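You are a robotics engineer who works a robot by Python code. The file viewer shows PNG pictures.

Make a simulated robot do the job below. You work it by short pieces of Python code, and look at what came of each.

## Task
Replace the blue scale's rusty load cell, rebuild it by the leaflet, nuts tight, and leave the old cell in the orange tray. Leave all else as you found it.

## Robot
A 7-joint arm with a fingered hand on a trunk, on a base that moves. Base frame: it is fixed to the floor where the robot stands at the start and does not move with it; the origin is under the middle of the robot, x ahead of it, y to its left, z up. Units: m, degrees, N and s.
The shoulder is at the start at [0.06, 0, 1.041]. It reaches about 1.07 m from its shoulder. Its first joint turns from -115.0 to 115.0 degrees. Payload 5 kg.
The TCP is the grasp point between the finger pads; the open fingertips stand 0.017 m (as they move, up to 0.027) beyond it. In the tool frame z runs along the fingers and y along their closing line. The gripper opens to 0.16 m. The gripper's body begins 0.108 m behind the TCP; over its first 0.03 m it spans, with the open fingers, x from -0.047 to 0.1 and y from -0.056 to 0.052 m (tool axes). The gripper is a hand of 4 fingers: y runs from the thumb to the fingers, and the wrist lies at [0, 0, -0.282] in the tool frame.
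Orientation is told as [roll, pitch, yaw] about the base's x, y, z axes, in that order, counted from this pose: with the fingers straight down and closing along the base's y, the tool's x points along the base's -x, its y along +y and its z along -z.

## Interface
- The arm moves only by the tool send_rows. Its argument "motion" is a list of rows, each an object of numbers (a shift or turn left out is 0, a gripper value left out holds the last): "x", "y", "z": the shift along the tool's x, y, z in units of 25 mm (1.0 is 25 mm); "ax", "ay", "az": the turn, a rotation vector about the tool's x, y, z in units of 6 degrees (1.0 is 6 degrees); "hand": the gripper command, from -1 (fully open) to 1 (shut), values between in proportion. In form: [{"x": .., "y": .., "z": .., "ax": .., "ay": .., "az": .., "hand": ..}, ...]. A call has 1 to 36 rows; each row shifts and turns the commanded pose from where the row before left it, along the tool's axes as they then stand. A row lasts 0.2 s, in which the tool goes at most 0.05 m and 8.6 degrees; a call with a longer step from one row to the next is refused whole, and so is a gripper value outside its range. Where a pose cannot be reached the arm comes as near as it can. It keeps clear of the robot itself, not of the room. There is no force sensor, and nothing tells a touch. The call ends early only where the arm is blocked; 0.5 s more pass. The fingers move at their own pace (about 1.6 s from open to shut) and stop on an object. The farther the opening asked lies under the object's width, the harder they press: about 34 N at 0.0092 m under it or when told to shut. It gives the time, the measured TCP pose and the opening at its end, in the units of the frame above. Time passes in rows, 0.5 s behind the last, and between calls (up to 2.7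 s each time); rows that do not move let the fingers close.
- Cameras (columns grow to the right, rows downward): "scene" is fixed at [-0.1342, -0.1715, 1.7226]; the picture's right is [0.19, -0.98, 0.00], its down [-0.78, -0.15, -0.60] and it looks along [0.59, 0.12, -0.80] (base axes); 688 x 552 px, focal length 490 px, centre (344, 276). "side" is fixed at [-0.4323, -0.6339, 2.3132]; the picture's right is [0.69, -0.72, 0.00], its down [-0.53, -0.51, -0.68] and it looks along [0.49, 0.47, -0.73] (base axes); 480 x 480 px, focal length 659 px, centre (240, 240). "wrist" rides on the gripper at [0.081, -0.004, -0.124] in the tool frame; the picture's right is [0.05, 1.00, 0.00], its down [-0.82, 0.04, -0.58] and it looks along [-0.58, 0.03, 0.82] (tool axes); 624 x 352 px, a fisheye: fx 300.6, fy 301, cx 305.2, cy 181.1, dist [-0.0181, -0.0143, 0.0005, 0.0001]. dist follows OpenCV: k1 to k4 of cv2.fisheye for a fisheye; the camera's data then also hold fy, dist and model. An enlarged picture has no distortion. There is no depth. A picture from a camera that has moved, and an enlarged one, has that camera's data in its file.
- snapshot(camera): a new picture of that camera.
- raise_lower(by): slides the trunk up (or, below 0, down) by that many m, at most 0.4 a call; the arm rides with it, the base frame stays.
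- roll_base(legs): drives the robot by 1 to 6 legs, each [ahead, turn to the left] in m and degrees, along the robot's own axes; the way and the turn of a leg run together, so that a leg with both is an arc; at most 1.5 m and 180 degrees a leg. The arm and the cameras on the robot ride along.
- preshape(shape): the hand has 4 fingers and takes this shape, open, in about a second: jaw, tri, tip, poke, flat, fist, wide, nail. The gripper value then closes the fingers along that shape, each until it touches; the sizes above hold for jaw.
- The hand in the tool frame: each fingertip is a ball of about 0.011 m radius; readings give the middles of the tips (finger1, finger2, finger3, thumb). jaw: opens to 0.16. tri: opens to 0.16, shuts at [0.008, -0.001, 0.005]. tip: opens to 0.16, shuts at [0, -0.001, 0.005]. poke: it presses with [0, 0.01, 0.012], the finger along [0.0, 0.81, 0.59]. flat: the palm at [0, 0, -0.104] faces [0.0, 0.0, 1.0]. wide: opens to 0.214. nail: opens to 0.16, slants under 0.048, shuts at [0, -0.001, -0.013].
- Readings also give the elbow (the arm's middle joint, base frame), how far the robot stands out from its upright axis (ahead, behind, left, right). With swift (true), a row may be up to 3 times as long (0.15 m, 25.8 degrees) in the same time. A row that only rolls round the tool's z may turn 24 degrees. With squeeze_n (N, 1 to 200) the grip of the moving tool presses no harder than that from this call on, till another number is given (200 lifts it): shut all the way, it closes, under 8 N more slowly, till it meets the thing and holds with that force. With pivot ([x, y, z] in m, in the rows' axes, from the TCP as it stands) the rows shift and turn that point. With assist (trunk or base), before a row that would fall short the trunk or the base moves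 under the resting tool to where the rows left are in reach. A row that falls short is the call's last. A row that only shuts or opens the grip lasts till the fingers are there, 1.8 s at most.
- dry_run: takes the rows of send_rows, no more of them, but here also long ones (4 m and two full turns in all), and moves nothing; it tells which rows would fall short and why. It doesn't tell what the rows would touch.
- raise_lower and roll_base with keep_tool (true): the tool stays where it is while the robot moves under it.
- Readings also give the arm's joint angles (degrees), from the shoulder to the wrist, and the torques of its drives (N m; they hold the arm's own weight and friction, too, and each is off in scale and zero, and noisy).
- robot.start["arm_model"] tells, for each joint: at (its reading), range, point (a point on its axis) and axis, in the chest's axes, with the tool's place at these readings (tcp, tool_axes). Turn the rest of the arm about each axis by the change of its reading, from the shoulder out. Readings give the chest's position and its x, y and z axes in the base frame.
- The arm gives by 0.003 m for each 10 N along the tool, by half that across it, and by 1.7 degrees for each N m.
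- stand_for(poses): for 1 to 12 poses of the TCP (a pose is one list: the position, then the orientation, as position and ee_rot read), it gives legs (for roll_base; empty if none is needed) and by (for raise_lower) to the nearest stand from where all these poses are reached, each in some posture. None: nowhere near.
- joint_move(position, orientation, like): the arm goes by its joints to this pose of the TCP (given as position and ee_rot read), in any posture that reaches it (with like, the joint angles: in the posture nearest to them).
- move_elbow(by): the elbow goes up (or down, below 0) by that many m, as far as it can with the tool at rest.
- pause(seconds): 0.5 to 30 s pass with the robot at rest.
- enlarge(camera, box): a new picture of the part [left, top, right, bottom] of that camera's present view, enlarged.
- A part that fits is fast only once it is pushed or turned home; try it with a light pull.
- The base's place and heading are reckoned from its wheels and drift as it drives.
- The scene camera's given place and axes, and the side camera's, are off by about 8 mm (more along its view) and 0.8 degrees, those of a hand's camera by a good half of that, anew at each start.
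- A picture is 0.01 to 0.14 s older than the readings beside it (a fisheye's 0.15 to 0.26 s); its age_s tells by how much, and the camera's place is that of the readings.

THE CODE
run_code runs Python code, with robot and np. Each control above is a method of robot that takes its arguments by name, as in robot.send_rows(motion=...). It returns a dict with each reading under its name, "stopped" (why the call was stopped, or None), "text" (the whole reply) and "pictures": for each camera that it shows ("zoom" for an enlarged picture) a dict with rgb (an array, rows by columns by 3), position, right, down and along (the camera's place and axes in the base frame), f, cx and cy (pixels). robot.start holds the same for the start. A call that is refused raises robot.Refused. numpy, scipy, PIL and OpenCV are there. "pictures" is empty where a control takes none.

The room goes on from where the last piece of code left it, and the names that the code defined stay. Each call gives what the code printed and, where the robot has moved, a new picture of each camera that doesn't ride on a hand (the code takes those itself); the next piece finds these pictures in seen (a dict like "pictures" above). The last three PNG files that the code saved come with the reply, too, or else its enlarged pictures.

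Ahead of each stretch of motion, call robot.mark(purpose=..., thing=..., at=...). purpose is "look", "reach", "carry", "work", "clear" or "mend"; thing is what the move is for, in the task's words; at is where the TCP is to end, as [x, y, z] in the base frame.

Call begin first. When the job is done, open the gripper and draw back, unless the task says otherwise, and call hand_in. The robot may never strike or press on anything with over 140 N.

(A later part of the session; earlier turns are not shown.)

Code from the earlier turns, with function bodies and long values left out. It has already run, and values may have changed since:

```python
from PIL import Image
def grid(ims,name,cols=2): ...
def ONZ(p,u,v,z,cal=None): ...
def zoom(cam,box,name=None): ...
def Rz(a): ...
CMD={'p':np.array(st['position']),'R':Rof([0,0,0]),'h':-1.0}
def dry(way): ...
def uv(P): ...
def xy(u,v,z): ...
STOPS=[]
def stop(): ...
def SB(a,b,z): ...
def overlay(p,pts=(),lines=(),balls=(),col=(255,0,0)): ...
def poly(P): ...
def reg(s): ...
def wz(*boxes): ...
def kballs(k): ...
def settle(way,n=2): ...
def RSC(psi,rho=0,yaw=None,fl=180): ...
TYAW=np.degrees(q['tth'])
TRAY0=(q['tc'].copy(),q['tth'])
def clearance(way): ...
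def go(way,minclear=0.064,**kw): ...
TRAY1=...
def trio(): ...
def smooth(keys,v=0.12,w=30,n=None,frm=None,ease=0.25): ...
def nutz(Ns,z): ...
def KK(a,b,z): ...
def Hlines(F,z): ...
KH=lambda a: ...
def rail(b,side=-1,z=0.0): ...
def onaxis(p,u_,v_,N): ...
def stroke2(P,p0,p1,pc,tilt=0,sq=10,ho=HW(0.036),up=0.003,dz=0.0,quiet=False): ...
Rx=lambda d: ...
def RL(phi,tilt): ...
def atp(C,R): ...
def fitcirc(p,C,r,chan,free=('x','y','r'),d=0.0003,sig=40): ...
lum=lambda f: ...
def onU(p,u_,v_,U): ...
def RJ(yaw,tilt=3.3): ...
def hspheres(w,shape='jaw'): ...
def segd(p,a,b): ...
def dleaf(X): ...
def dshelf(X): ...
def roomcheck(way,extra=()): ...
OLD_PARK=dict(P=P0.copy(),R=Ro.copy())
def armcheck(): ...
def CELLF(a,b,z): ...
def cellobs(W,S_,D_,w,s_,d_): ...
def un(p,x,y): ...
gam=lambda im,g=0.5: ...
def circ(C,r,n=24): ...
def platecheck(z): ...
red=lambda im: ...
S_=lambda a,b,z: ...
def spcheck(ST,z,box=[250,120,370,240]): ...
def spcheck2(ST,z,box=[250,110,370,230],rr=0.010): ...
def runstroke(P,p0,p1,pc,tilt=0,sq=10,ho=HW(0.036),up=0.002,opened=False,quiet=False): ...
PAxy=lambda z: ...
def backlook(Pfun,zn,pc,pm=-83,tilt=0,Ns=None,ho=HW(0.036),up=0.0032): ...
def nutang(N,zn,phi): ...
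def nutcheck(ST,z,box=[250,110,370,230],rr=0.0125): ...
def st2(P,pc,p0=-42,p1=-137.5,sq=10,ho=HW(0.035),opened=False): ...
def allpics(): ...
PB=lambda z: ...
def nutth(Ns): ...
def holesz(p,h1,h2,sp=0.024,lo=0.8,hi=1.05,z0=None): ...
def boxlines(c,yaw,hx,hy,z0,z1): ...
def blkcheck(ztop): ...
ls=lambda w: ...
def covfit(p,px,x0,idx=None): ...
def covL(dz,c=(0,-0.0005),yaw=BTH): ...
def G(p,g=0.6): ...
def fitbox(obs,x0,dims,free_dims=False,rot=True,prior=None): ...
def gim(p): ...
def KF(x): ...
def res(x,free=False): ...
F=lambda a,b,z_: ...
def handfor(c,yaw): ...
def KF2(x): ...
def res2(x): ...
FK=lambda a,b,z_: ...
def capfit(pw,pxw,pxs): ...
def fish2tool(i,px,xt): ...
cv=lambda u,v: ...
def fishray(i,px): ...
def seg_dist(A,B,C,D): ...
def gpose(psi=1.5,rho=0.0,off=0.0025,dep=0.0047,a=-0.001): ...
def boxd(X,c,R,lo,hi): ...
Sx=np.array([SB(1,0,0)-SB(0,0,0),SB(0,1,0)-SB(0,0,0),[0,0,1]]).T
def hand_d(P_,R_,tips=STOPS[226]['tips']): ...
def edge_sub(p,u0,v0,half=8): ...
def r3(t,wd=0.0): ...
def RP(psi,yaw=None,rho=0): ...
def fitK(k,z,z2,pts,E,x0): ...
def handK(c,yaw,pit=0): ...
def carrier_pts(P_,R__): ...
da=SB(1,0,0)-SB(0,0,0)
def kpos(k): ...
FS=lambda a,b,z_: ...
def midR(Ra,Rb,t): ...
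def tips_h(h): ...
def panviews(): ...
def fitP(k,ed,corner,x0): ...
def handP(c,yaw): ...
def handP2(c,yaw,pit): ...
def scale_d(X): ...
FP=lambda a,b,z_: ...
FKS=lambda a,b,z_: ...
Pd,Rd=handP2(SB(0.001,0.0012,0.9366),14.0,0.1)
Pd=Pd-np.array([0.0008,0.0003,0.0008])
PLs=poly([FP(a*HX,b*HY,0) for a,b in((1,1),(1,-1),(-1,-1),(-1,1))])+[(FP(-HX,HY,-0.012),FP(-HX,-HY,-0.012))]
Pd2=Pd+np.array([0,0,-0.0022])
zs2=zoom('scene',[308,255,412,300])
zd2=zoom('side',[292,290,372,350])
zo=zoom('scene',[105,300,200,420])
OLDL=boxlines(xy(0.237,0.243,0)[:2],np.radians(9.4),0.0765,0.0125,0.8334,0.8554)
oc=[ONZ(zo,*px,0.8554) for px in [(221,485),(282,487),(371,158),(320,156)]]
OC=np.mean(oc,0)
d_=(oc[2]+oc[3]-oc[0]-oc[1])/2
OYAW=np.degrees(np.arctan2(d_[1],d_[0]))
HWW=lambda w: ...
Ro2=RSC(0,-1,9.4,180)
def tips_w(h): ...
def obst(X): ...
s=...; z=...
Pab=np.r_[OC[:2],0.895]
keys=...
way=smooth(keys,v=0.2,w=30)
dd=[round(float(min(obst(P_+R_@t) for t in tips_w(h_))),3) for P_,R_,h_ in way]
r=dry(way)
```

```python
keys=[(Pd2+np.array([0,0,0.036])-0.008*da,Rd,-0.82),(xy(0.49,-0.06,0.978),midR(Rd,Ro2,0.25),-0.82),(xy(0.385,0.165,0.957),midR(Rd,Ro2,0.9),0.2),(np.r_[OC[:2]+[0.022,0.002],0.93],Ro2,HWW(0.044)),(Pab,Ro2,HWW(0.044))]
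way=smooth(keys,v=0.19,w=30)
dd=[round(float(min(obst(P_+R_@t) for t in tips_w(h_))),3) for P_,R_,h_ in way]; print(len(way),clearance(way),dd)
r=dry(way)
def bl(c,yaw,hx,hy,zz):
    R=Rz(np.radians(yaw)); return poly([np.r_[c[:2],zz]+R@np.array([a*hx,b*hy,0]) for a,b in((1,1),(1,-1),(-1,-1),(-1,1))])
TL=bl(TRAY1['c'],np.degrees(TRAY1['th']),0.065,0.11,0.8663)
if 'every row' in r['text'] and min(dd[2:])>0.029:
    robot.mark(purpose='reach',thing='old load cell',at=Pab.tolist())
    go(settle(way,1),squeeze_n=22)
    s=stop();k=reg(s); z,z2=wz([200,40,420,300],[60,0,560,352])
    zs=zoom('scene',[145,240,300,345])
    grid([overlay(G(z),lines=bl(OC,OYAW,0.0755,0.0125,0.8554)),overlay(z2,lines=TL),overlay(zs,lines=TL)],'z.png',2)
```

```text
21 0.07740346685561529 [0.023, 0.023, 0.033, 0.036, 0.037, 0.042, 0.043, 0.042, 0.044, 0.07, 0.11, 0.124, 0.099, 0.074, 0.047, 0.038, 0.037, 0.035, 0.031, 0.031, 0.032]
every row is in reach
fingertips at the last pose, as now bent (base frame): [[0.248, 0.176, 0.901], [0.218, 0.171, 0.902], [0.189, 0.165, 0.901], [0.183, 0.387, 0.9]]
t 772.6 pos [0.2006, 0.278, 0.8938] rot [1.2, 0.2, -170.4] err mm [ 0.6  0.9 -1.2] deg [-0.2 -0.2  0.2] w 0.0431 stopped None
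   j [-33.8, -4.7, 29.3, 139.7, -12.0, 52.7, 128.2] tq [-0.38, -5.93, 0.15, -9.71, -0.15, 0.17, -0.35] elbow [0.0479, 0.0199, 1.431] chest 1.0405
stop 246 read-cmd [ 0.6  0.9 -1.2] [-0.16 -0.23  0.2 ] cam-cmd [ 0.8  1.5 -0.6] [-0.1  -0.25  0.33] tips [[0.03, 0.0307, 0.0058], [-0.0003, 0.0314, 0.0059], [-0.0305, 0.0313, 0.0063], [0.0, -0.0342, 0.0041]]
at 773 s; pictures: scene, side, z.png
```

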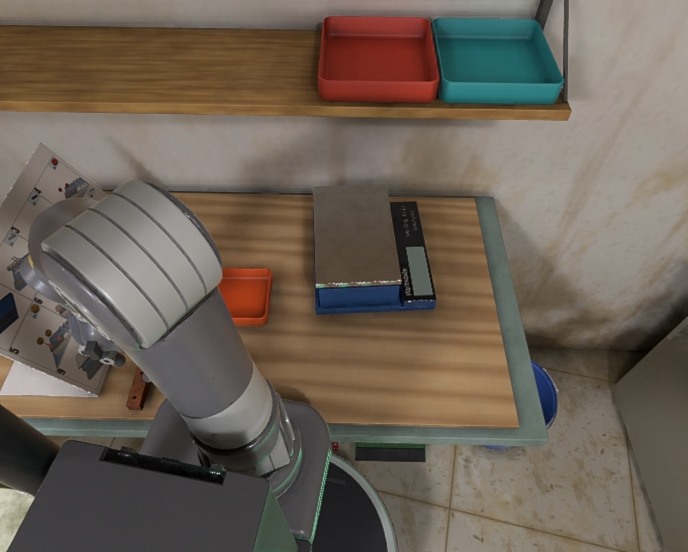

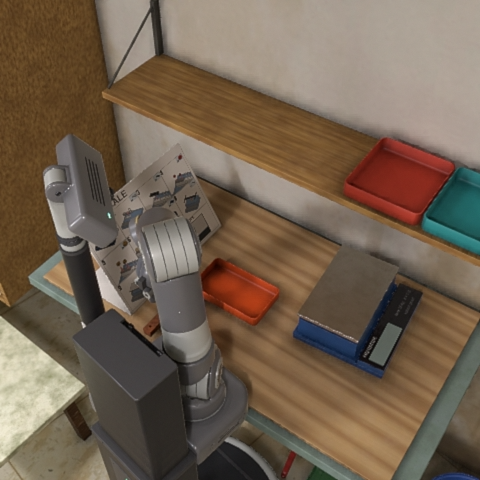

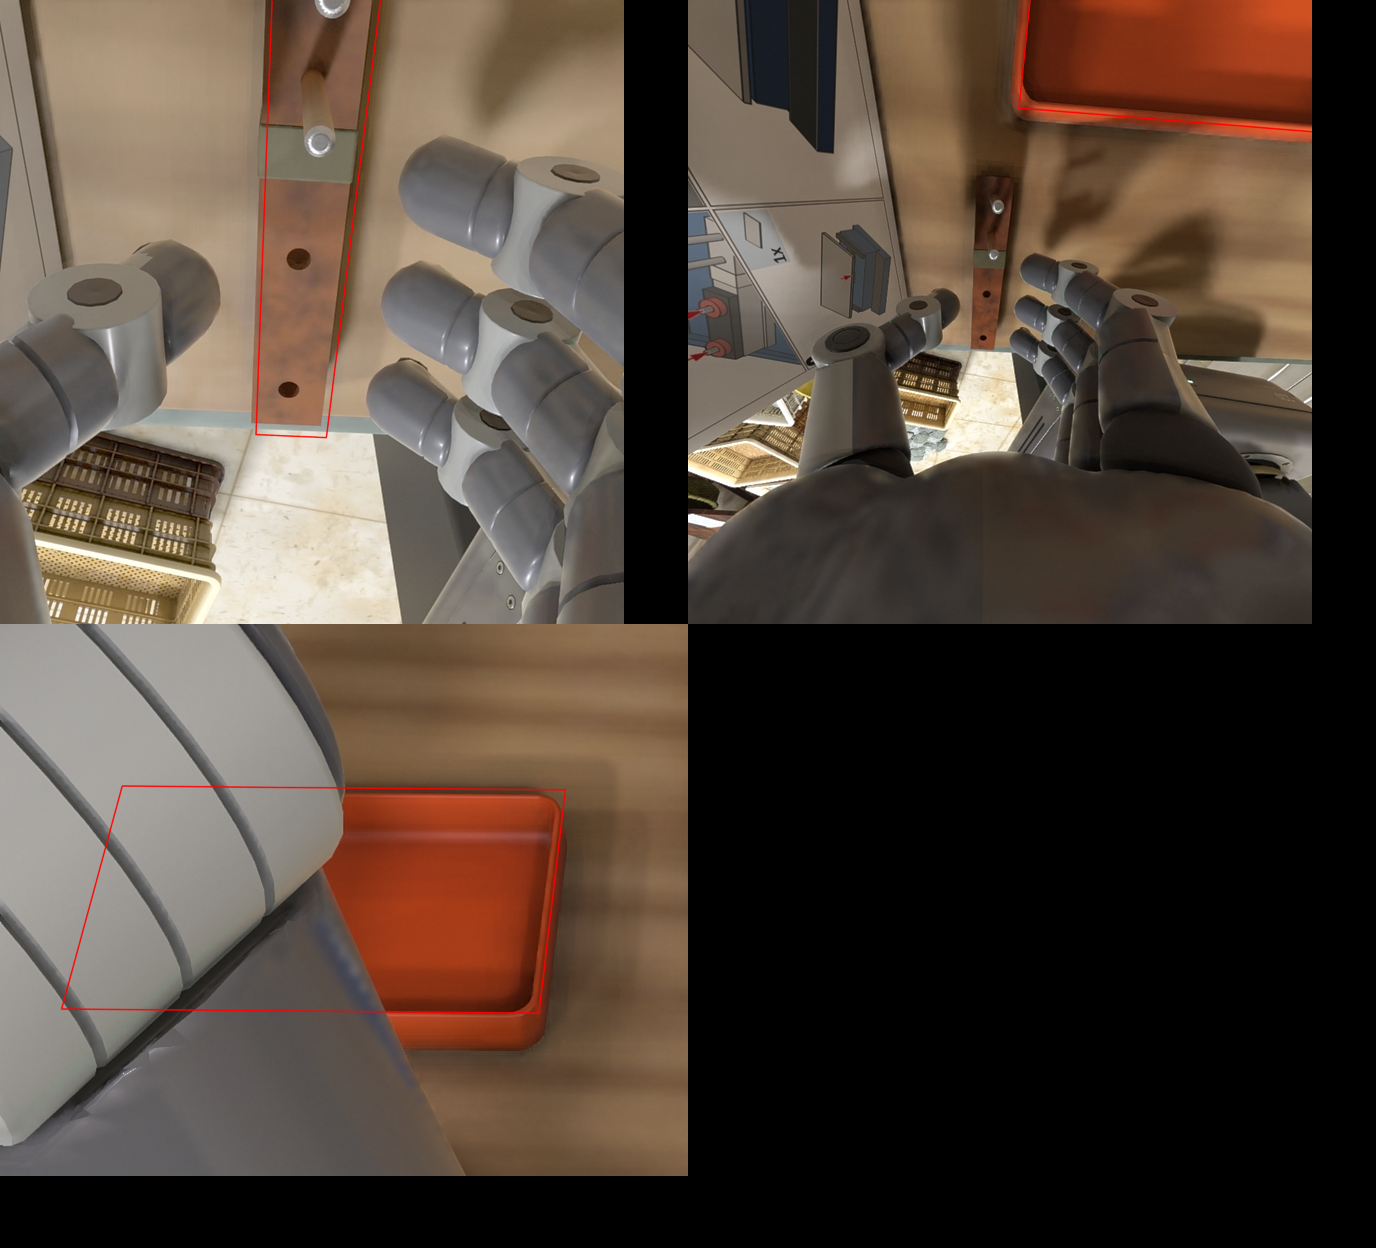

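```python
pp=[ONZ(z,*px,0.8554) for px in [(252,424),(321,425),(263,5),(298,258),(289,389)]]; print([np.round(uv(p),4) for p in pp])
pe=[ONZ(z2,*px,0.8554) for px in [(293,176),(324,177)]]; print([np.round(uv(p),4) for p in pe])
OC=((pp[0]+pp[1])/2+(pe[0]+pe[1])/2)/2; print(uv(OC))
tr=[ONZ(z2,*px,0.8663) for px in [(360,120),(620,142),(325,50)]]; print('tray outer',[np.round(uv(p),4) for p in tr])
tr=[ONZ(zs,*px,0.8663) for px in [(360,168),(530,170),(400,390),(510,391),(558,230),(543,350)]]; print('tray scene',[np.round(uv(p),4) for p in tr])
Pgo=np.r_[OC[:2],0.8556]+xy(0.002,0,0)-xy(0,0,0)-np.array([0.0007,0.0012,0])-Ro2@np.array([0,-0.0012,0.005])*[1,1,0]
way=smooth([(Pgo,Ro2,HWW(0.044))],v=0.06)
way=way+[way[-1]]+[(Pgo,Ro2,1.0)]*2
r=dry(way)
if 'every row' in r['text']:
    robot.mark(purpose='reach',thing='old load cell',at=Pgo.tolist())
    go(way,squeeze_n=22)
    s=stop();k=reg(s); z=wz([200,40,420,300])[0]; Image.fromarray(gim(z)).save('z.png'); print([np.round(uv(c),4) for c,_ in kballs(k)])
```

```text
[array([0.1721, 0.2546, 0.8554]), array([0.1731, 0.2305, 0.8554]), array([0.3024, 0.2554, 0.8554]), array([0.2377, 0.2429, 0.8554]), array([0.1886, 0.2427, 0.8554])]
[array([0.3215, 0.252 , 0.8554]), array([0.3223, 0.2321, 0.8554])]
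[0.24722045 0.24229586 0.8554    ]
tray outer [array([0.3485, 0.2175, 0.8663]), array([0.3497, 0.0693, 0.8663]), array([0.371 , 0.2394, 0.8663])]
tray scene [array([0.4809, 0.1168, 0.8663]), array([0.4816, 0.0324, 0.8663]), array([0.3527, 0.0775, 0.8663]), array([0.3533, 0.0268, 0.8663]), array([0.4452, 0.0146, 0.8663]), array([0.376 , 0.0142, 0.8663])]
every row is in reach
fingertips at the last pose, as now bent (base frame): [[0.242, 0.252, 0.849], [0.212, 0.247, 0.849], [0.182, 0.242, 0.849], [0.201, 0.311, 0.85]]
t 775.5 pos [0.207, 0.2775, 0.8545] rot [1.2, 0.2, -170.4] err mm [ 1.2  0.  -1.1] deg [-0.2 -0.2  0.2] w 0.0205 stopped None
   j [-33.5, 1.7, 29.6, 141.5, -14.2, 44.0, 134.3] tq [-0.55, -6.82, 1.09, -8.56, -0.26, 0.1, -0.28] elbow [0.0871, 0.0425, 1.4269] chest 1.0405
stop 247 read-cmd [ 1.2  0.  -1.1] [-0.16 -0.23  0.2 ] cam-cmd [ 0.4 -1.2 -0.9] [-0.28 -0.24  0.3 ] tips [[0.0298, 0.019, 0.0062], [0.0, 0.0197, 0.0062], [-0.0293, 0.0174, 0.0061], [0.0003, -0.0245, 0.0042]]
[array([0.2789, 0.2204, 0.8489]), array([0.2491, 0.2196, 0.8488]), array([0.2198, 0.2218, 0.8488]), array([0.2492, 0.2638, 0.8498])]
at 775 s; pictures: scene, side, z.png
```

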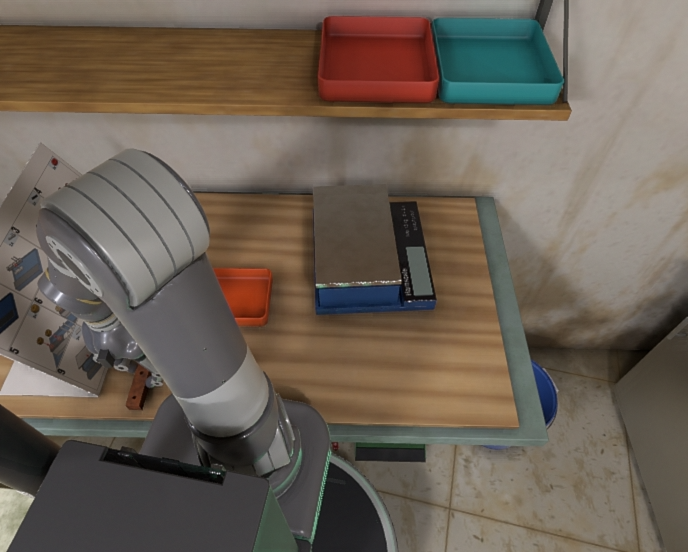

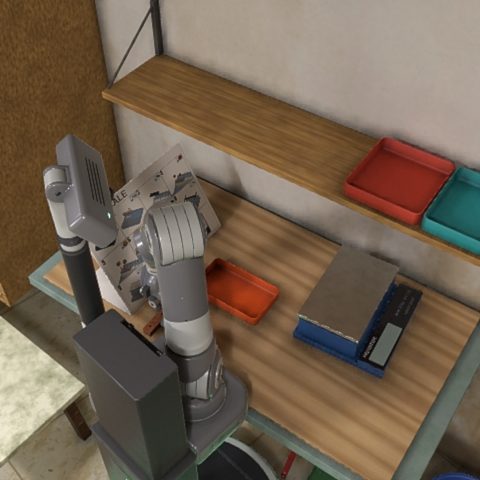

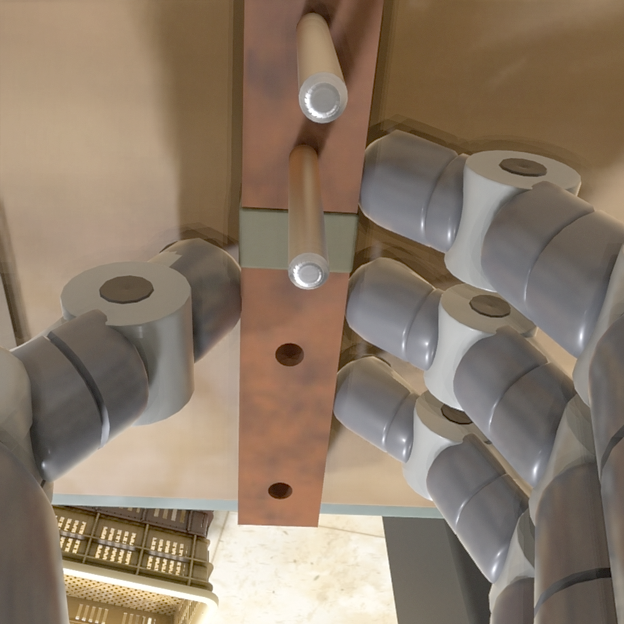

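```python
Rt=RSC(0,-1,99.9,180)
Pt_=xy(0.4165,0.137,0.8645)-np.array([0.0008,0.0005,0])
keys=[(Pgo+xy(0.004,-0.002,0.035)-xy(0,0,0),Ro2,1.0),(xy(0.30,0.205,0.918),RSC(0,-1,40,180),1.0),(xy(0.40,0.145,0.912),RSC(0,-1,93,180),1.0),(Pt_+[0,0,0.018],Rt,1.0),(Pt_,Rt,1.0)]
way=smooth(keys,v=0.12,w=36)
print(len(way),clearance(way)); 
for P_,R_,_ in way: 
    e=[uv(P_+R_@np.array([a,0,0.021])) for a in (-0.078,0.075)]; print(np.round(e[0],3),np.round(e[1],3))
r=dry(way)
```

```text
21 0.12913387458141268
[0.17  0.24  0.837] [0.323 0.24  0.837]
[0.171 0.24  0.845] [0.324 0.24  0.845]
[0.172 0.239 0.858] [0.325 0.239 0.858]
[0.174 0.238 0.87 ] [0.327 0.238 0.87 ]
[0.18  0.226 0.878] [0.332 0.242 0.878]
[0.192 0.21  0.887] [0.341 0.244 0.887]
[0.207 0.192 0.893] [0.351 0.244 0.893]
[0.224 0.174 0.897] [0.361 0.243 0.897]
[0.241 0.157 0.897] [0.368 0.243 0.897]
[0.26  0.142 0.897] [0.375 0.242 0.897]
[0.28  0.127 0.897] [0.383 0.24  0.897]
[0.301 0.112 0.896] [0.389 0.238 0.896]
[0.323 0.099 0.895] [0.396 0.234 0.895]
[0.346 0.087 0.894] [0.401 0.23  0.894]
[0.368 0.077 0.893] [0.405 0.225 0.893]
[0.389 0.068 0.891] [0.408 0.22  0.891]
[0.406 0.062 0.88 ] [0.414 0.215 0.88 ]
[0.416 0.059 0.863] [0.416 0.212 0.863]
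[0.417 0.059 0.853] [0.415 0.212 0.853]
[0.417 0.059 0.846] [0.415 0.212 0.846]
[0.417 0.059 0.844] [0.415 0.212 0.844]
every row is in reach
fingertips at the last pose, as now bent (base frame): [[0.402, 0.236, 0.859], [0.407, 0.206, 0.859], [0.412, 0.176, 0.859], [0.364, 0.199, 0.86]]
at 775 s; pictures: scene, side
```

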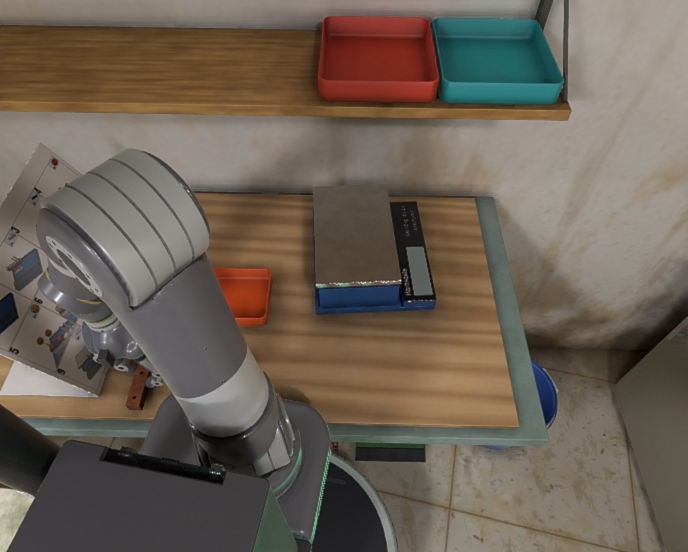

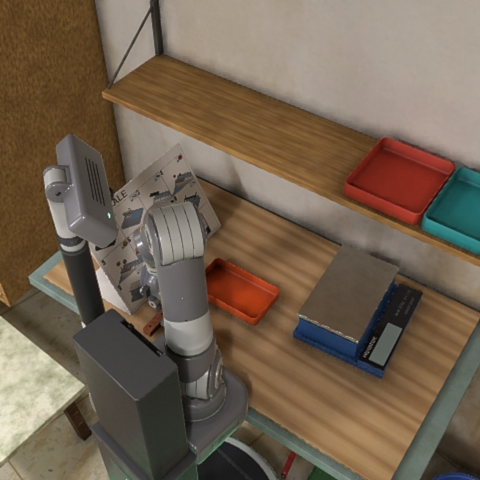

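```python
robot.mark(purpose='carry',thing='old load cell',at=Pt_.tolist())
go(settle(way,1),squeeze_n=22)
s=stop();k=reg(s); z,z2=wz([200,40,420,300],[60,0,560,352])
TC=xy(0.4158,0.126,0); TL=bl(TC,99.9-90,0.066,0.112,0.8663)
grid([gim(z),overlay(z2,lines=TL)],'z.png',2)
```

```text
t 780.2 pos [0.3874, 0.2022, 0.863] rot [1.3, -0.3, -80.2] err mm [-0.3 -0.5 -1.5] deg [-0.2 -0.3 -0.1] w 0.0205 stopped None
   j [-22.7, 8.4, 10.0, 131.0, -15.5, 46.2, 13.4] tq [-0.36, -12.35, 1.18, -9.84, -0.21, -0.04, -0.3] elbow [0.144, 0.0423, 1.4165] chest 1.0405
stop 248 read-cmd [-0.3 -0.5 -1.5] [-0.24 -0.35 -0.1 ] cam-cmd [-0.2  2.3 -1.1] [-0.19 -0.17  0.14] tips [[0.0298, 0.019, 0.0062], [-0.0001, 0.0176, 0.0057], [-0.0293, 0.0174, 0.0061], [0.0004, -0.0241, 0.0043]]
at 780 s; pictures: scene, side, z.png
```

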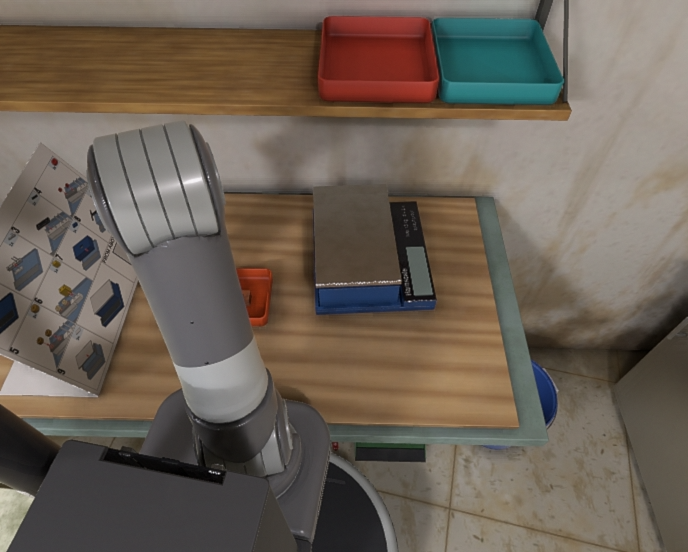

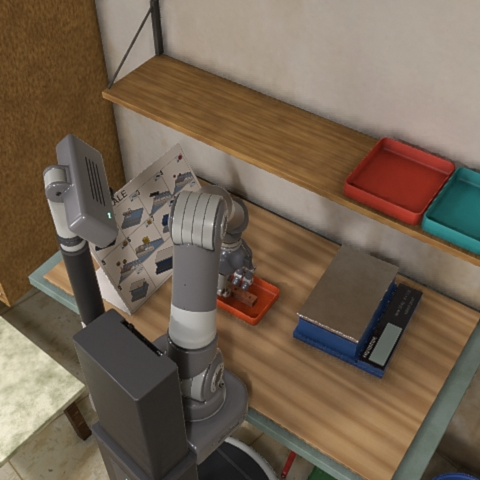

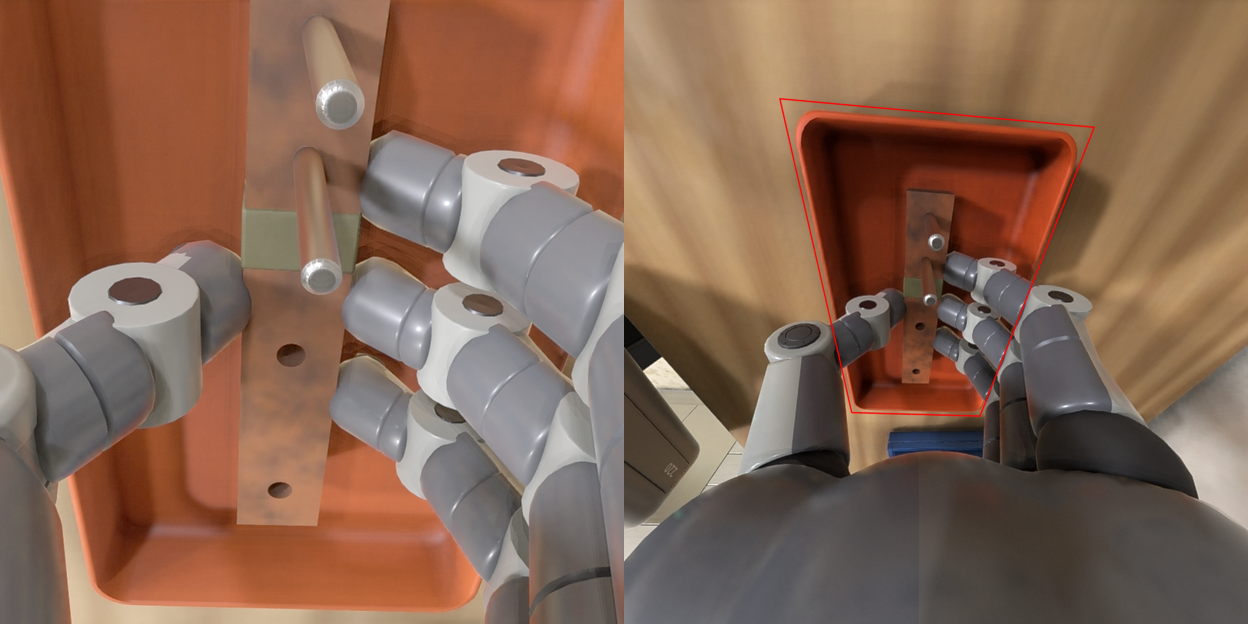

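```python
Pf=Pt_+np.array([0,0,-0.0055])
robot.mark(purpose='carry',thing='old load cell',at=Pf.tolist())
go([(Pt_+(Pf-Pt_)*t,Rt,1.0) for t in (0.4,0.75,1,1)],squeeze_n=22)
s=stop();k=reg(s); z,z2=wz([200,40,420,300],[60,0,560,352])
grid([gim(z),overlay(z2,lines=TL)],'z.png',2)
```

```text
t 781.1 pos [0.3896, 0.2033, 0.859] rot [1.3, -0.3, -80.2] err mm [ 1.9  0.6 -0. ] deg [-0.2 -0.3 -0.1] w 0.0205 stopped None
   j [-22.8, 9.1, 10.0, 131.1, -15.4, 45.3, 13.9] tq [-0.22, -12.85, 1.41, -9.32, -0.12, -0.01, -0.37] elbow [0.1481, 0.0448, 1.4154] chest 1.0405
stop 249 read-cmd [ 1.9  0.6 -0. ] [-0.24 -0.35 -0.1 ] cam-cmd [0.9 1.7 0.2] [-0.22 -0.3   0.05] tips [[0.0298, 0.019, 0.0062], [-0.0001, 0.0176, 0.0057], [-0.0293, 0.0174, 0.0061], [0.0004, -0.0241, 0.0043]]
at 781 s; pictures: scene, side, z.png
```

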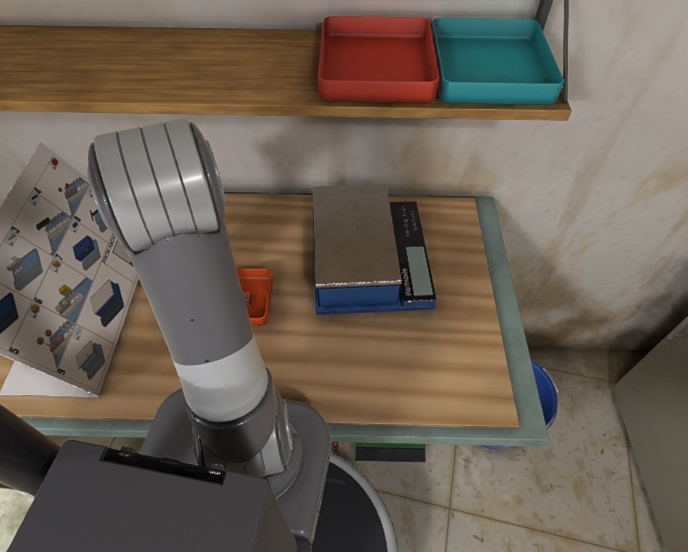

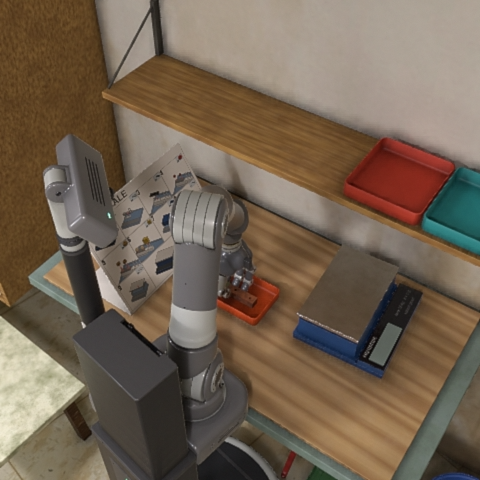

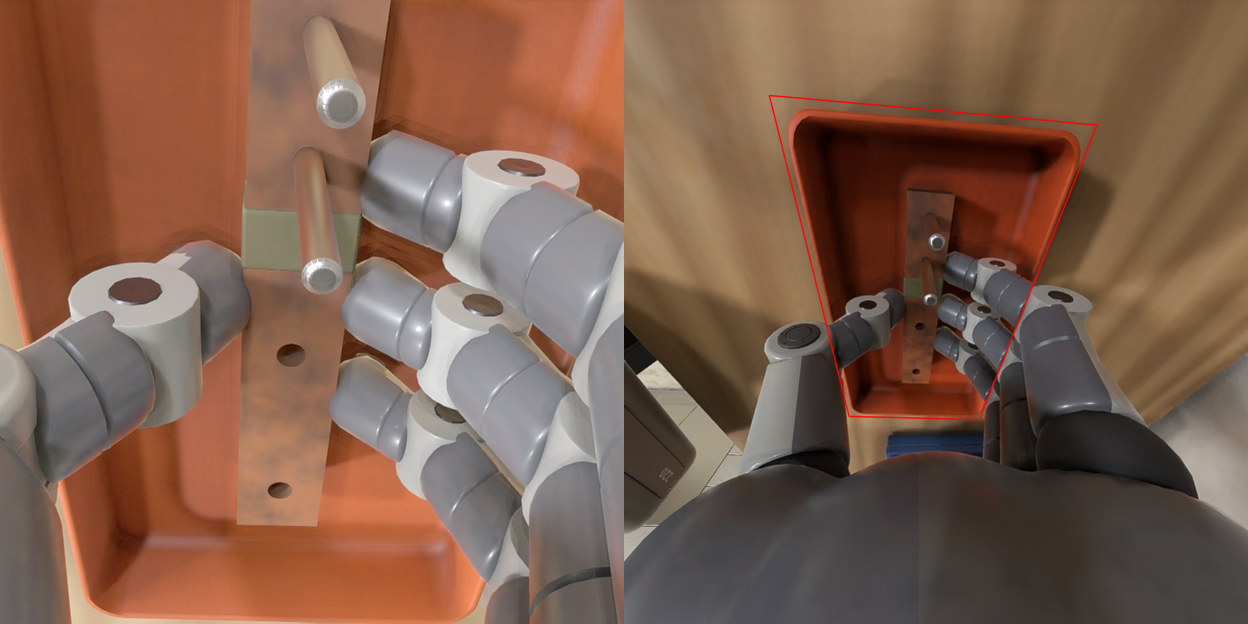

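```python
for nm,pxs in dict(near=[(163,150),(191,270),(221,400)],far=[(456,150),(412,275)],left=[(226,113),(406,127)],right=[(256,415),(336,416)]).items(): print(nm,[np.round(uv(ONZ(z2,*px,0.8663))[:2],4) for px in pxs])
Pf2=Pf+np.array([-0.0005,0,-0.002])
robot.mark(purpose='carry',thing='old load cell',at=Pf2.tolist())
go([((Pf+Pf2)/2,Rt,1.0),(Pf2,Rt,1.0),(Pf2,Rt,1.0)],squeeze_n=22)
robot.mark(purpose='clear',thing='old load cell',at=Pf2.tolist())
go([(Pf2,Rt,HWW(0.035))]*2,squeeze_n=22)
s=stop();k=reg(s); z,z2=wz([200,40,420,300],[60,0,560,352])
grid([gim(z),overlay(z2,lines=TL)],'z.png',2)
print(np.round(uv(np.r_[TRAY0[0],0]),4))
```

```text
near [array([0.3507, 0.2211]), array([0.3507, 0.1668]), array([0.3504, 0.0408])]
far [array([0.4778, 0.2303]), array([0.4807, 0.1724])]
left [array([0.3793, 0.2348]), array([0.4532, 0.236 ])]
right [array([0.3815, 0.0177]), array([0.4616, 0.0203])]
t 781.8 pos [0.3895, 0.2028, 0.8585] rot [1.4, -0.3, -80.3] err mm [2.3 0.1 1.5] deg [-0.2 -0.4 -0.2] w 0.0205 stopped None
   j [-22.8, 9.0, 10.0, 131.3, -15.4, 44.9, 13.9] tq [-0.51, -11.43, 1.06, -7.21, -0.27, 0.39, -0.28] elbow [0.1481, 0.0448, 1.4154] chest 1.0406
t 783.2 pos [0.3875, 0.2032, 0.8555] rot [1.3, -0.3, -80.2] err mm [ 0.3  0.5 -1.5] deg [-0.2 -0.3 -0.1] w 0.0345 stopped None
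   j [-22.8, 9.2, 10.0, 131.3, -15.4, 44.9, 14.1] tq [-0.26, -11.78, 1.19, -8.75, -0.17, 0.02, -0.3] elbow [0.1504, 0.0463, 1.4161] chest 1.0405
stop 250 read-cmd [ 0.3  0.5 -1.5] [-0.24 -0.35 -0.1 ] cam-cmd [ 0.8  1.6 -0.5] [-0.27 -0.31  0.08] tips [[0.0301, 0.027, 0.0067], [0.0002, 0.0279, 0.0055], [-0.0303, 0.0284, 0.0056], [0.0004, -0.0311, 0.0039]]
[0.6422 0.0596 0.    ]
at 783 s; pictures: scene, side, z.png
```

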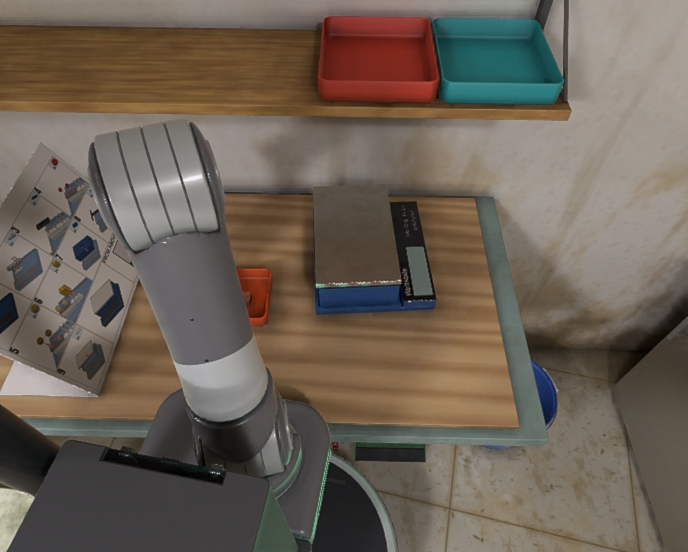

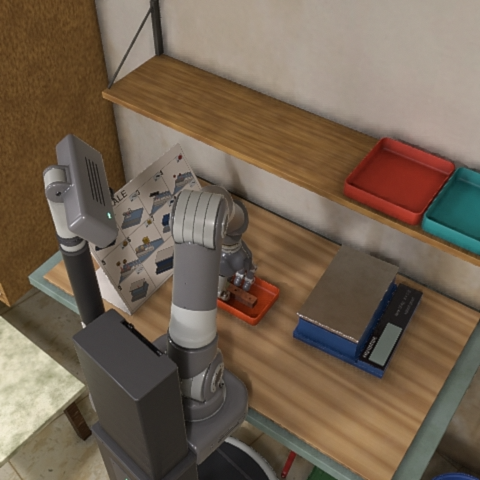

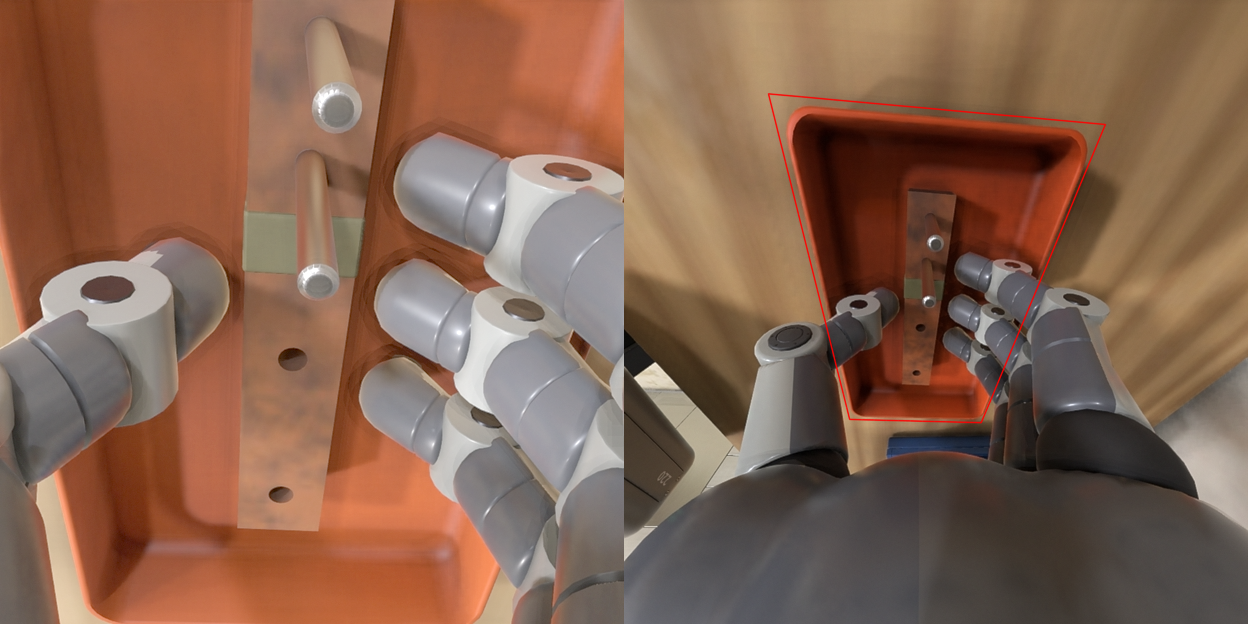

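```python
Rw0=RSC(0,0,9.6,90)
Pw=xy(0.3530,0.122,0.863)-np.array([0.0005,0.001,0])
h1_=HWW(0.035); h2_=HWW(0.020)
keys=[(xy(0.416,0.124,0.893),Rt,h1_),(xy(0.385,0.121,0.904),Rw0,h1_),(Pw+[0,0,0.030],Rw0,h2_),(Pw,Rw0,h2_)]
way=smooth(keys,v=0.085,w=30)
def tips_s(h):
    w_=0.107*(1-h)/2; return np.array([[0.03,w_+0.0105,0.006],[0,w_+0.0105,0.006],[-0.03,w_+0.0105,0.006],[0,-w_-0.0125,0.004]])
Rtab=Rz(np.radians(9.4)); O_=xy(0,0,0)
for P_,R_,h_ in way:
    T=[P_+R_@t for t in tips_s(h_)]
    print(np.round(uv(P_),3),'cell %.3f pin %.3f wall %.3f'%(min(boxd(X,O_,Rtab,(0.402,0.06,0.8),(0.428,0.213,0.8584)) for X in T),min(boxd(X,O_,Rtab,(0.412,0.170,0.8),(0.419,0.205,0.908)) for X in T),min(boxd(X,O_,Rtab,(0.3505,0.02,0.8),(0.354,0.23,0.8663)) for X in T)))
r=dry(way)
```

```text
[0.416 0.136 0.861] cell 0.015 pin 0.025 wall 0.032
[0.416 0.132 0.871] cell 0.018 pin 0.026 wall 0.032
[0.416 0.127 0.886] cell 0.027 pin 0.028 wall 0.036
[0.415 0.123 0.895] cell 0.035 pin 0.029 wall 0.039
[0.398 0.121 0.902] cell 0.038 pin 0.020 wall 0.035
[0.38  0.121 0.904] cell 0.039 pin 0.020 wall 0.033
[0.36  0.121 0.899] cell 0.039 pin 0.034 wall 0.033
[0.352 0.121 0.891] cell 0.039 pin 0.044 wall 0.027
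[0.352 0.121 0.878] cell 0.032 pin 0.044 wall 0.020
[0.352 0.121 0.867] cell 0.029 pin 0.044 wall 0.019
[0.352 0.121 0.863] cell 0.029 pin 0.044 wall 0.019
every row is in reach
fingertips at the last pose, as now bent (base frame): [[0.351, 0.211, 0.856], [0.356, 0.182, 0.857], [0.361, 0.152, 0.857], [0.298, 0.172, 0.859]]
at 783 s; pictures: scene, side
```

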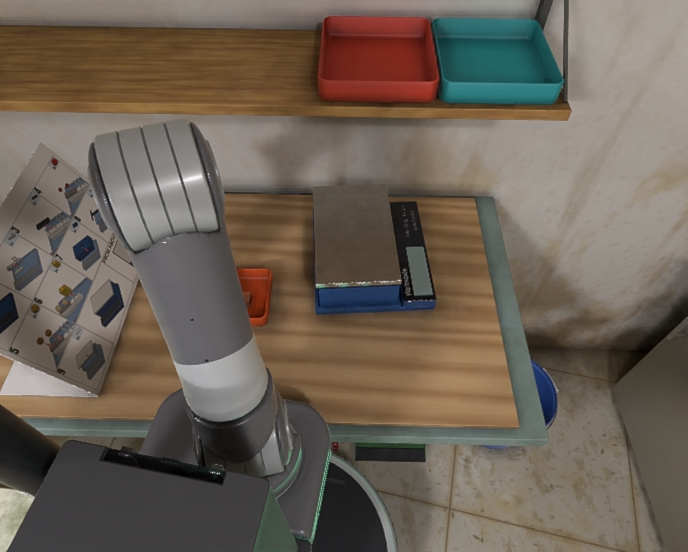

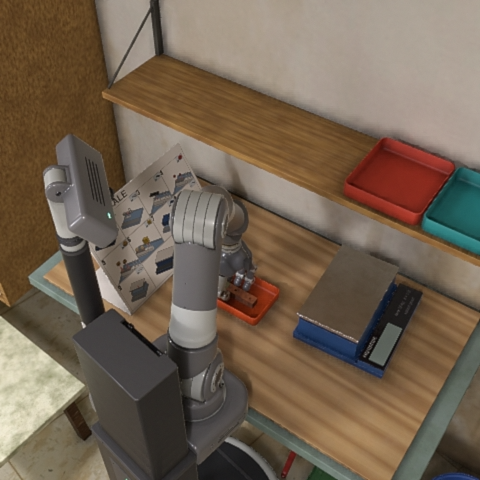

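```python
robot.mark(purpose='reach',thing='orange tray',at=Pw.tolist())
hc=HWW(0.004)
go(way+[way[-1]]+[(Pw,Rw0,hc)]*2,squeeze_n=8)
s=stop();k=reg(s); z,z2=wz([200,40,420,300],[60,0,560,352])
grid([gim(z),overlay(z2,lines=TL)],'z.png',2); print([np.round(uv(c),4) for c,_ in kballs(k)])
```

```text
t 787.2 pos [0.3275, 0.1774, 0.8621] rot [0.3, 0.0, -80.3] err mm [-0.3  0.4 -0.9] deg [ 0.1 -0.3  0.1] w 0.0004 stopped None
   j [-22.4, 0.8, 11.3, 140.6, -12.2, 44.8, 12.8] tq [-0.47, -7.42, 1.21, -7.51, -0.02, 0.27, -0.29] elbow [0.0988, 0.0265, 1.4274] chest 1.0405
stop 251 read-cmd [-0.3  0.4 -0.9] [ 0.05 -0.3   0.1 ] cam-cmd [0.2 1.4 0.4] [-0.08 -0.25  0.31] tips [[0.0301, 0.0094, 0.0066], [0.0, 0.0108, 0.0057], [-0.03, 0.0102, 0.0077], [0.0003, -0.0121, 0.0035]]
[array([0.3616, 0.1521, 0.8562]), array([0.3633, 0.122 , 0.8571]), array([0.3629, 0.092 , 0.8551]), array([0.3403, 0.1222, 0.8592])]
at 787 s; pictures: scene, side, z.png
```

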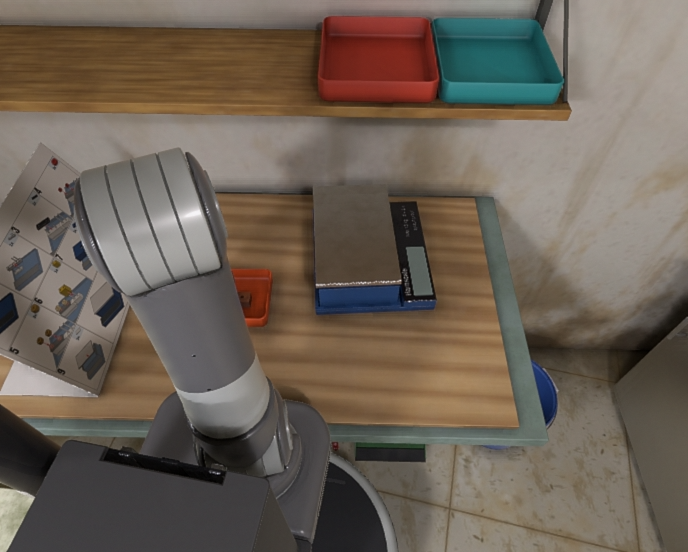

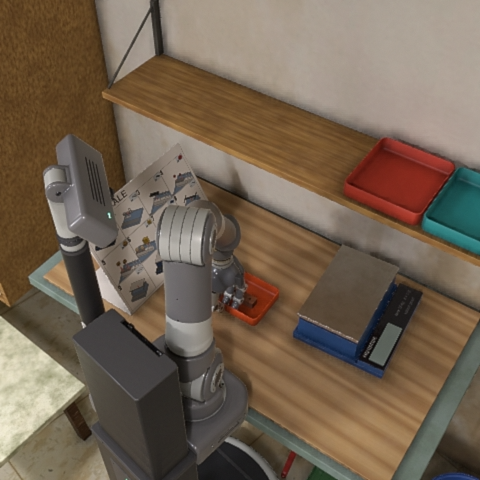

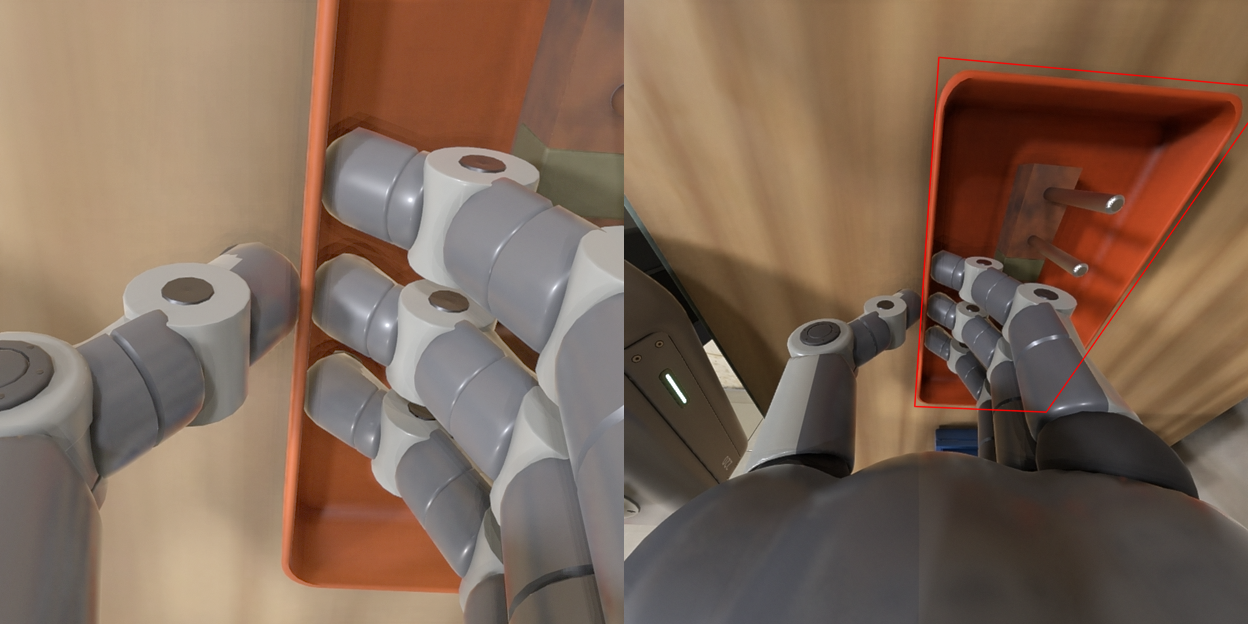

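```python
def wallpose(u,v,psi):
    R=RSC(psi,0,9.4,90); c=xy(u,v,0.858)
    return c-R@np.array([0,-0.0008,0.005])-np.array([0.0003,0.001,0]),R
P0w,_=wallpose(0.3522,0.122,0); print(P0w-CMD['p'])
Pe,Re=wallpose(0.5787,0.058,20)
Pm,Rm=wallpose(0.50,0.080,15)
way=smooth([(Pm,Rm,hc)],v=0.07,w=12)
print(len(way),clearance(way+[(Pe,Re,hc)]),Pe)
r=dry(way+smooth([(Pe,Re,hc)],v=0.07,frm=way[-1]))
if 'every row' in r['text']:
    robot.mark(purpose='carry',thing='orange tray',at=Pe.tolist())
    go(way,squeeze_n=8); armcheck()
    s=stop();k=reg(s); z,z2=wz([200,40,420,300],[60,0,560,352])
    TLm=bl(xy(0.5635,0.084,0),9.4,0.065,0.109,0.8663); zd=zoom('side',[210,200,350,320])
    grid([gim(z),overlay(z2,lines=TLm),overlay(zd,lines=TLm)],'z.png',3)
```

```text
[ 2.00012061e-04 -7.28314345e-08  0.00000000e+00]
15 0.1105084241583837 [0.56019692 0.15063321 0.86297208]
every row is in reach
fingertips at the last pose, as now bent (base frame): [[0.568, 0.182, 0.861], [0.573, 0.152, 0.862], [0.578, 0.123, 0.861], [0.551, 0.149, 0.856]]
t 790.5 pos [0.48, 0.1593, 0.8618] rot [14.9, -0.2, -80.6] err mm [ 0.6 -0.2 -1.2] deg [-0.2  0.1 -0. ] w 0.0003 stopped None
   j [-17.7, 9.3, 5.7, 132.0, -18.4, 28.6, 16.1] tq [0.19, -12.99, 0.82, -9.34, -0.26, -0.43, -0.32] elbow [0.1528, 0.0355, 1.4155] chest 1.0405
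forearm axis to leaflet 0.369 to shelf 0.137 elbow uv [0.157 0.01  1.416]
stop 252 read-cmd [ 0.6 -0.2 -1.2] [-0.21  0.07 -0.  ] cam-cmd [-0.4  0.5 -0.7] [-0.17  0.12  0.13] tips [[0.0306, 0.0101, 0.0056], [0.0, 0.0108, 0.0057], [-0.0307, 0.0105, 0.0071], [-0.0001, -0.0113, 0.0029]]
at 791 s; pictures: scene, side, z.png
```

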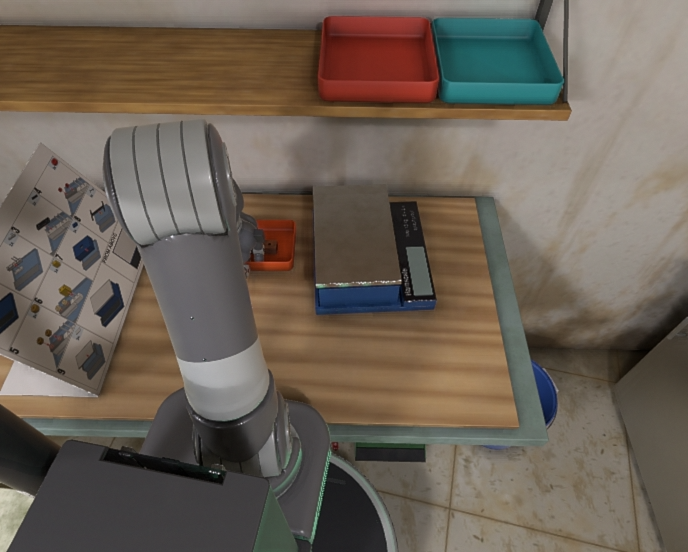

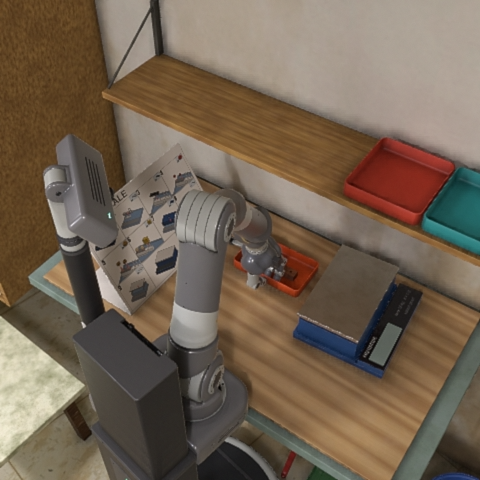

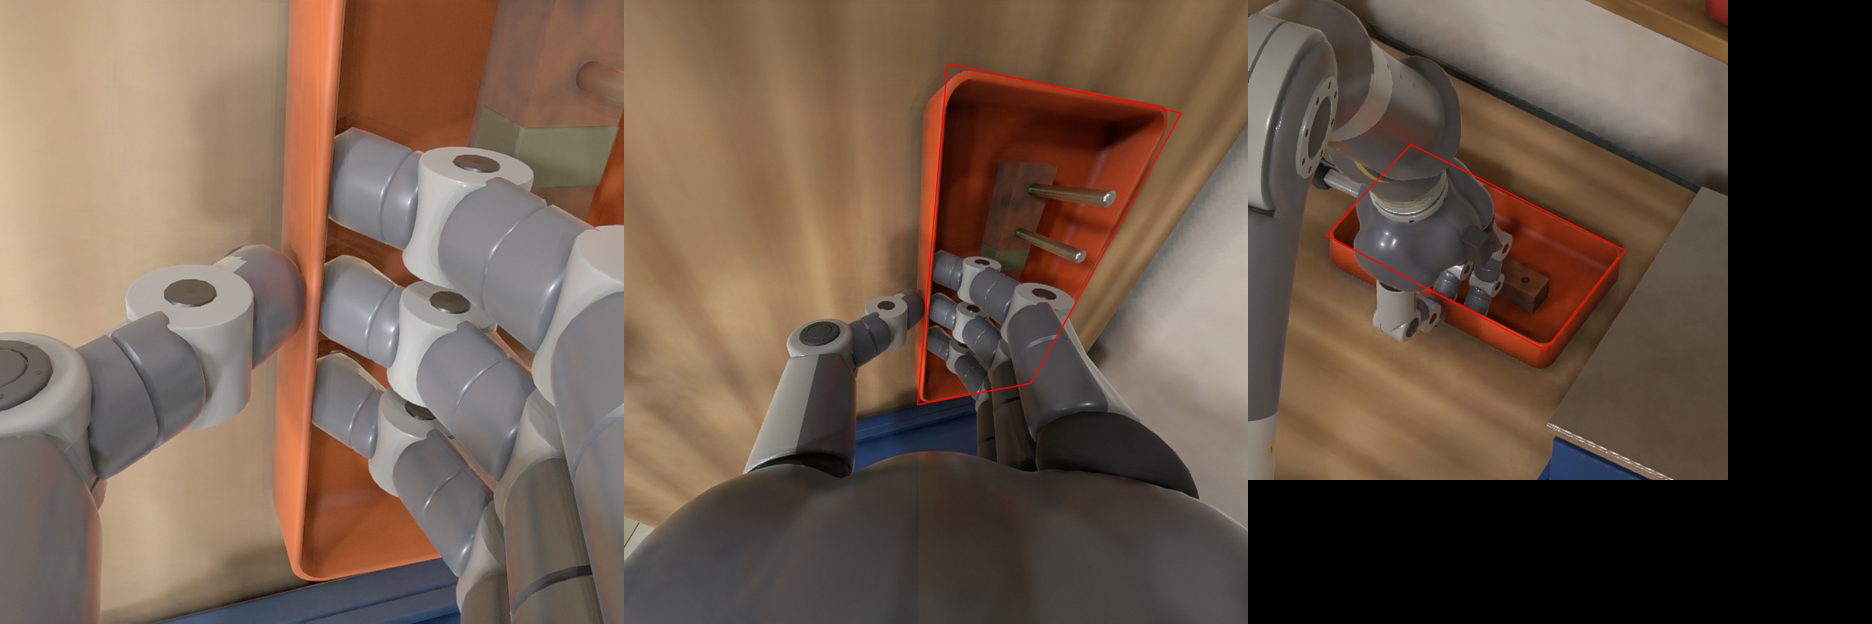

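```python
way=smooth([(Pe,Re,hc)],v=0.06,w=10)
go(settle(way,1),squeeze_n=8)
robot.mark(purpose='clear',thing='orange tray',at=Pe.tolist())
go([(Pe,Re,HWW(0.022))]*2,squeeze_n=8); armcheck()
s=stop();k=reg(s); z,z2=wz([200,40,420,300],[60,0,560,352])
TL0=bl(TRAY0[0],np.degrees(TRAY0[1]),0.065,0.109,0.8663); zd=zoom('side',[230,190,370,310])
grid([gim(z),overlay(z2,lines=TL0),overlay(zd,lines=TL0)],'z.png',3)
```

```text
t 793.6 pos [0.5604, 0.1498, 0.8644] rot [20.1, 0.1, -80.8] err mm [ 0.2 -0.8  1.4] deg [ 0.1 -0.1 -0.2] w 0.0002 stopped None
   j [-14.5, 15.6, 4.3, 124.0, -17.9, 24.2, 13.3] tq [0.19, -16.91, 1.13, -10.79, -0.22, -0.68, -0.34] elbow [0.1942, 0.0382, 1.4015] chest 1.0405
t 795.7 pos [0.5608, 0.1503, 0.8622] rot [20.2, 0.0, -80.9] err mm [ 0.6 -0.3 -0.8] deg [ 0.  -0.2 -0.3] w 0.0217 stopped None
   j [-14.8, 15.6, 4.0, 124.1, -18.1, 24.0, 13.8] tq [-0.55, -15.22, 0.92, -9.38, -0.3, -0.58, -0.26] elbow [0.1966, 0.0404, 1.4022] chest 1.0405
forearm axis to leaflet 0.383 to shelf 0.104 elbow uv [0.201 0.008 1.402]
stop 253 read-cmd [ 0.6 -0.3 -0.8] [ 0.03 -0.2  -0.3 ] cam-cmd [0.5 0.8 0.4] [-0.05 -0.19 -0.1 ] tips [[0.0297, 0.0226, 0.0071], [0.0001, 0.0217, 0.0059], [-0.0307, 0.0207, 0.0072], [-0.0005, -0.0243, 0.0034]]
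at 796 s; pictures: scene, side, z.png
```

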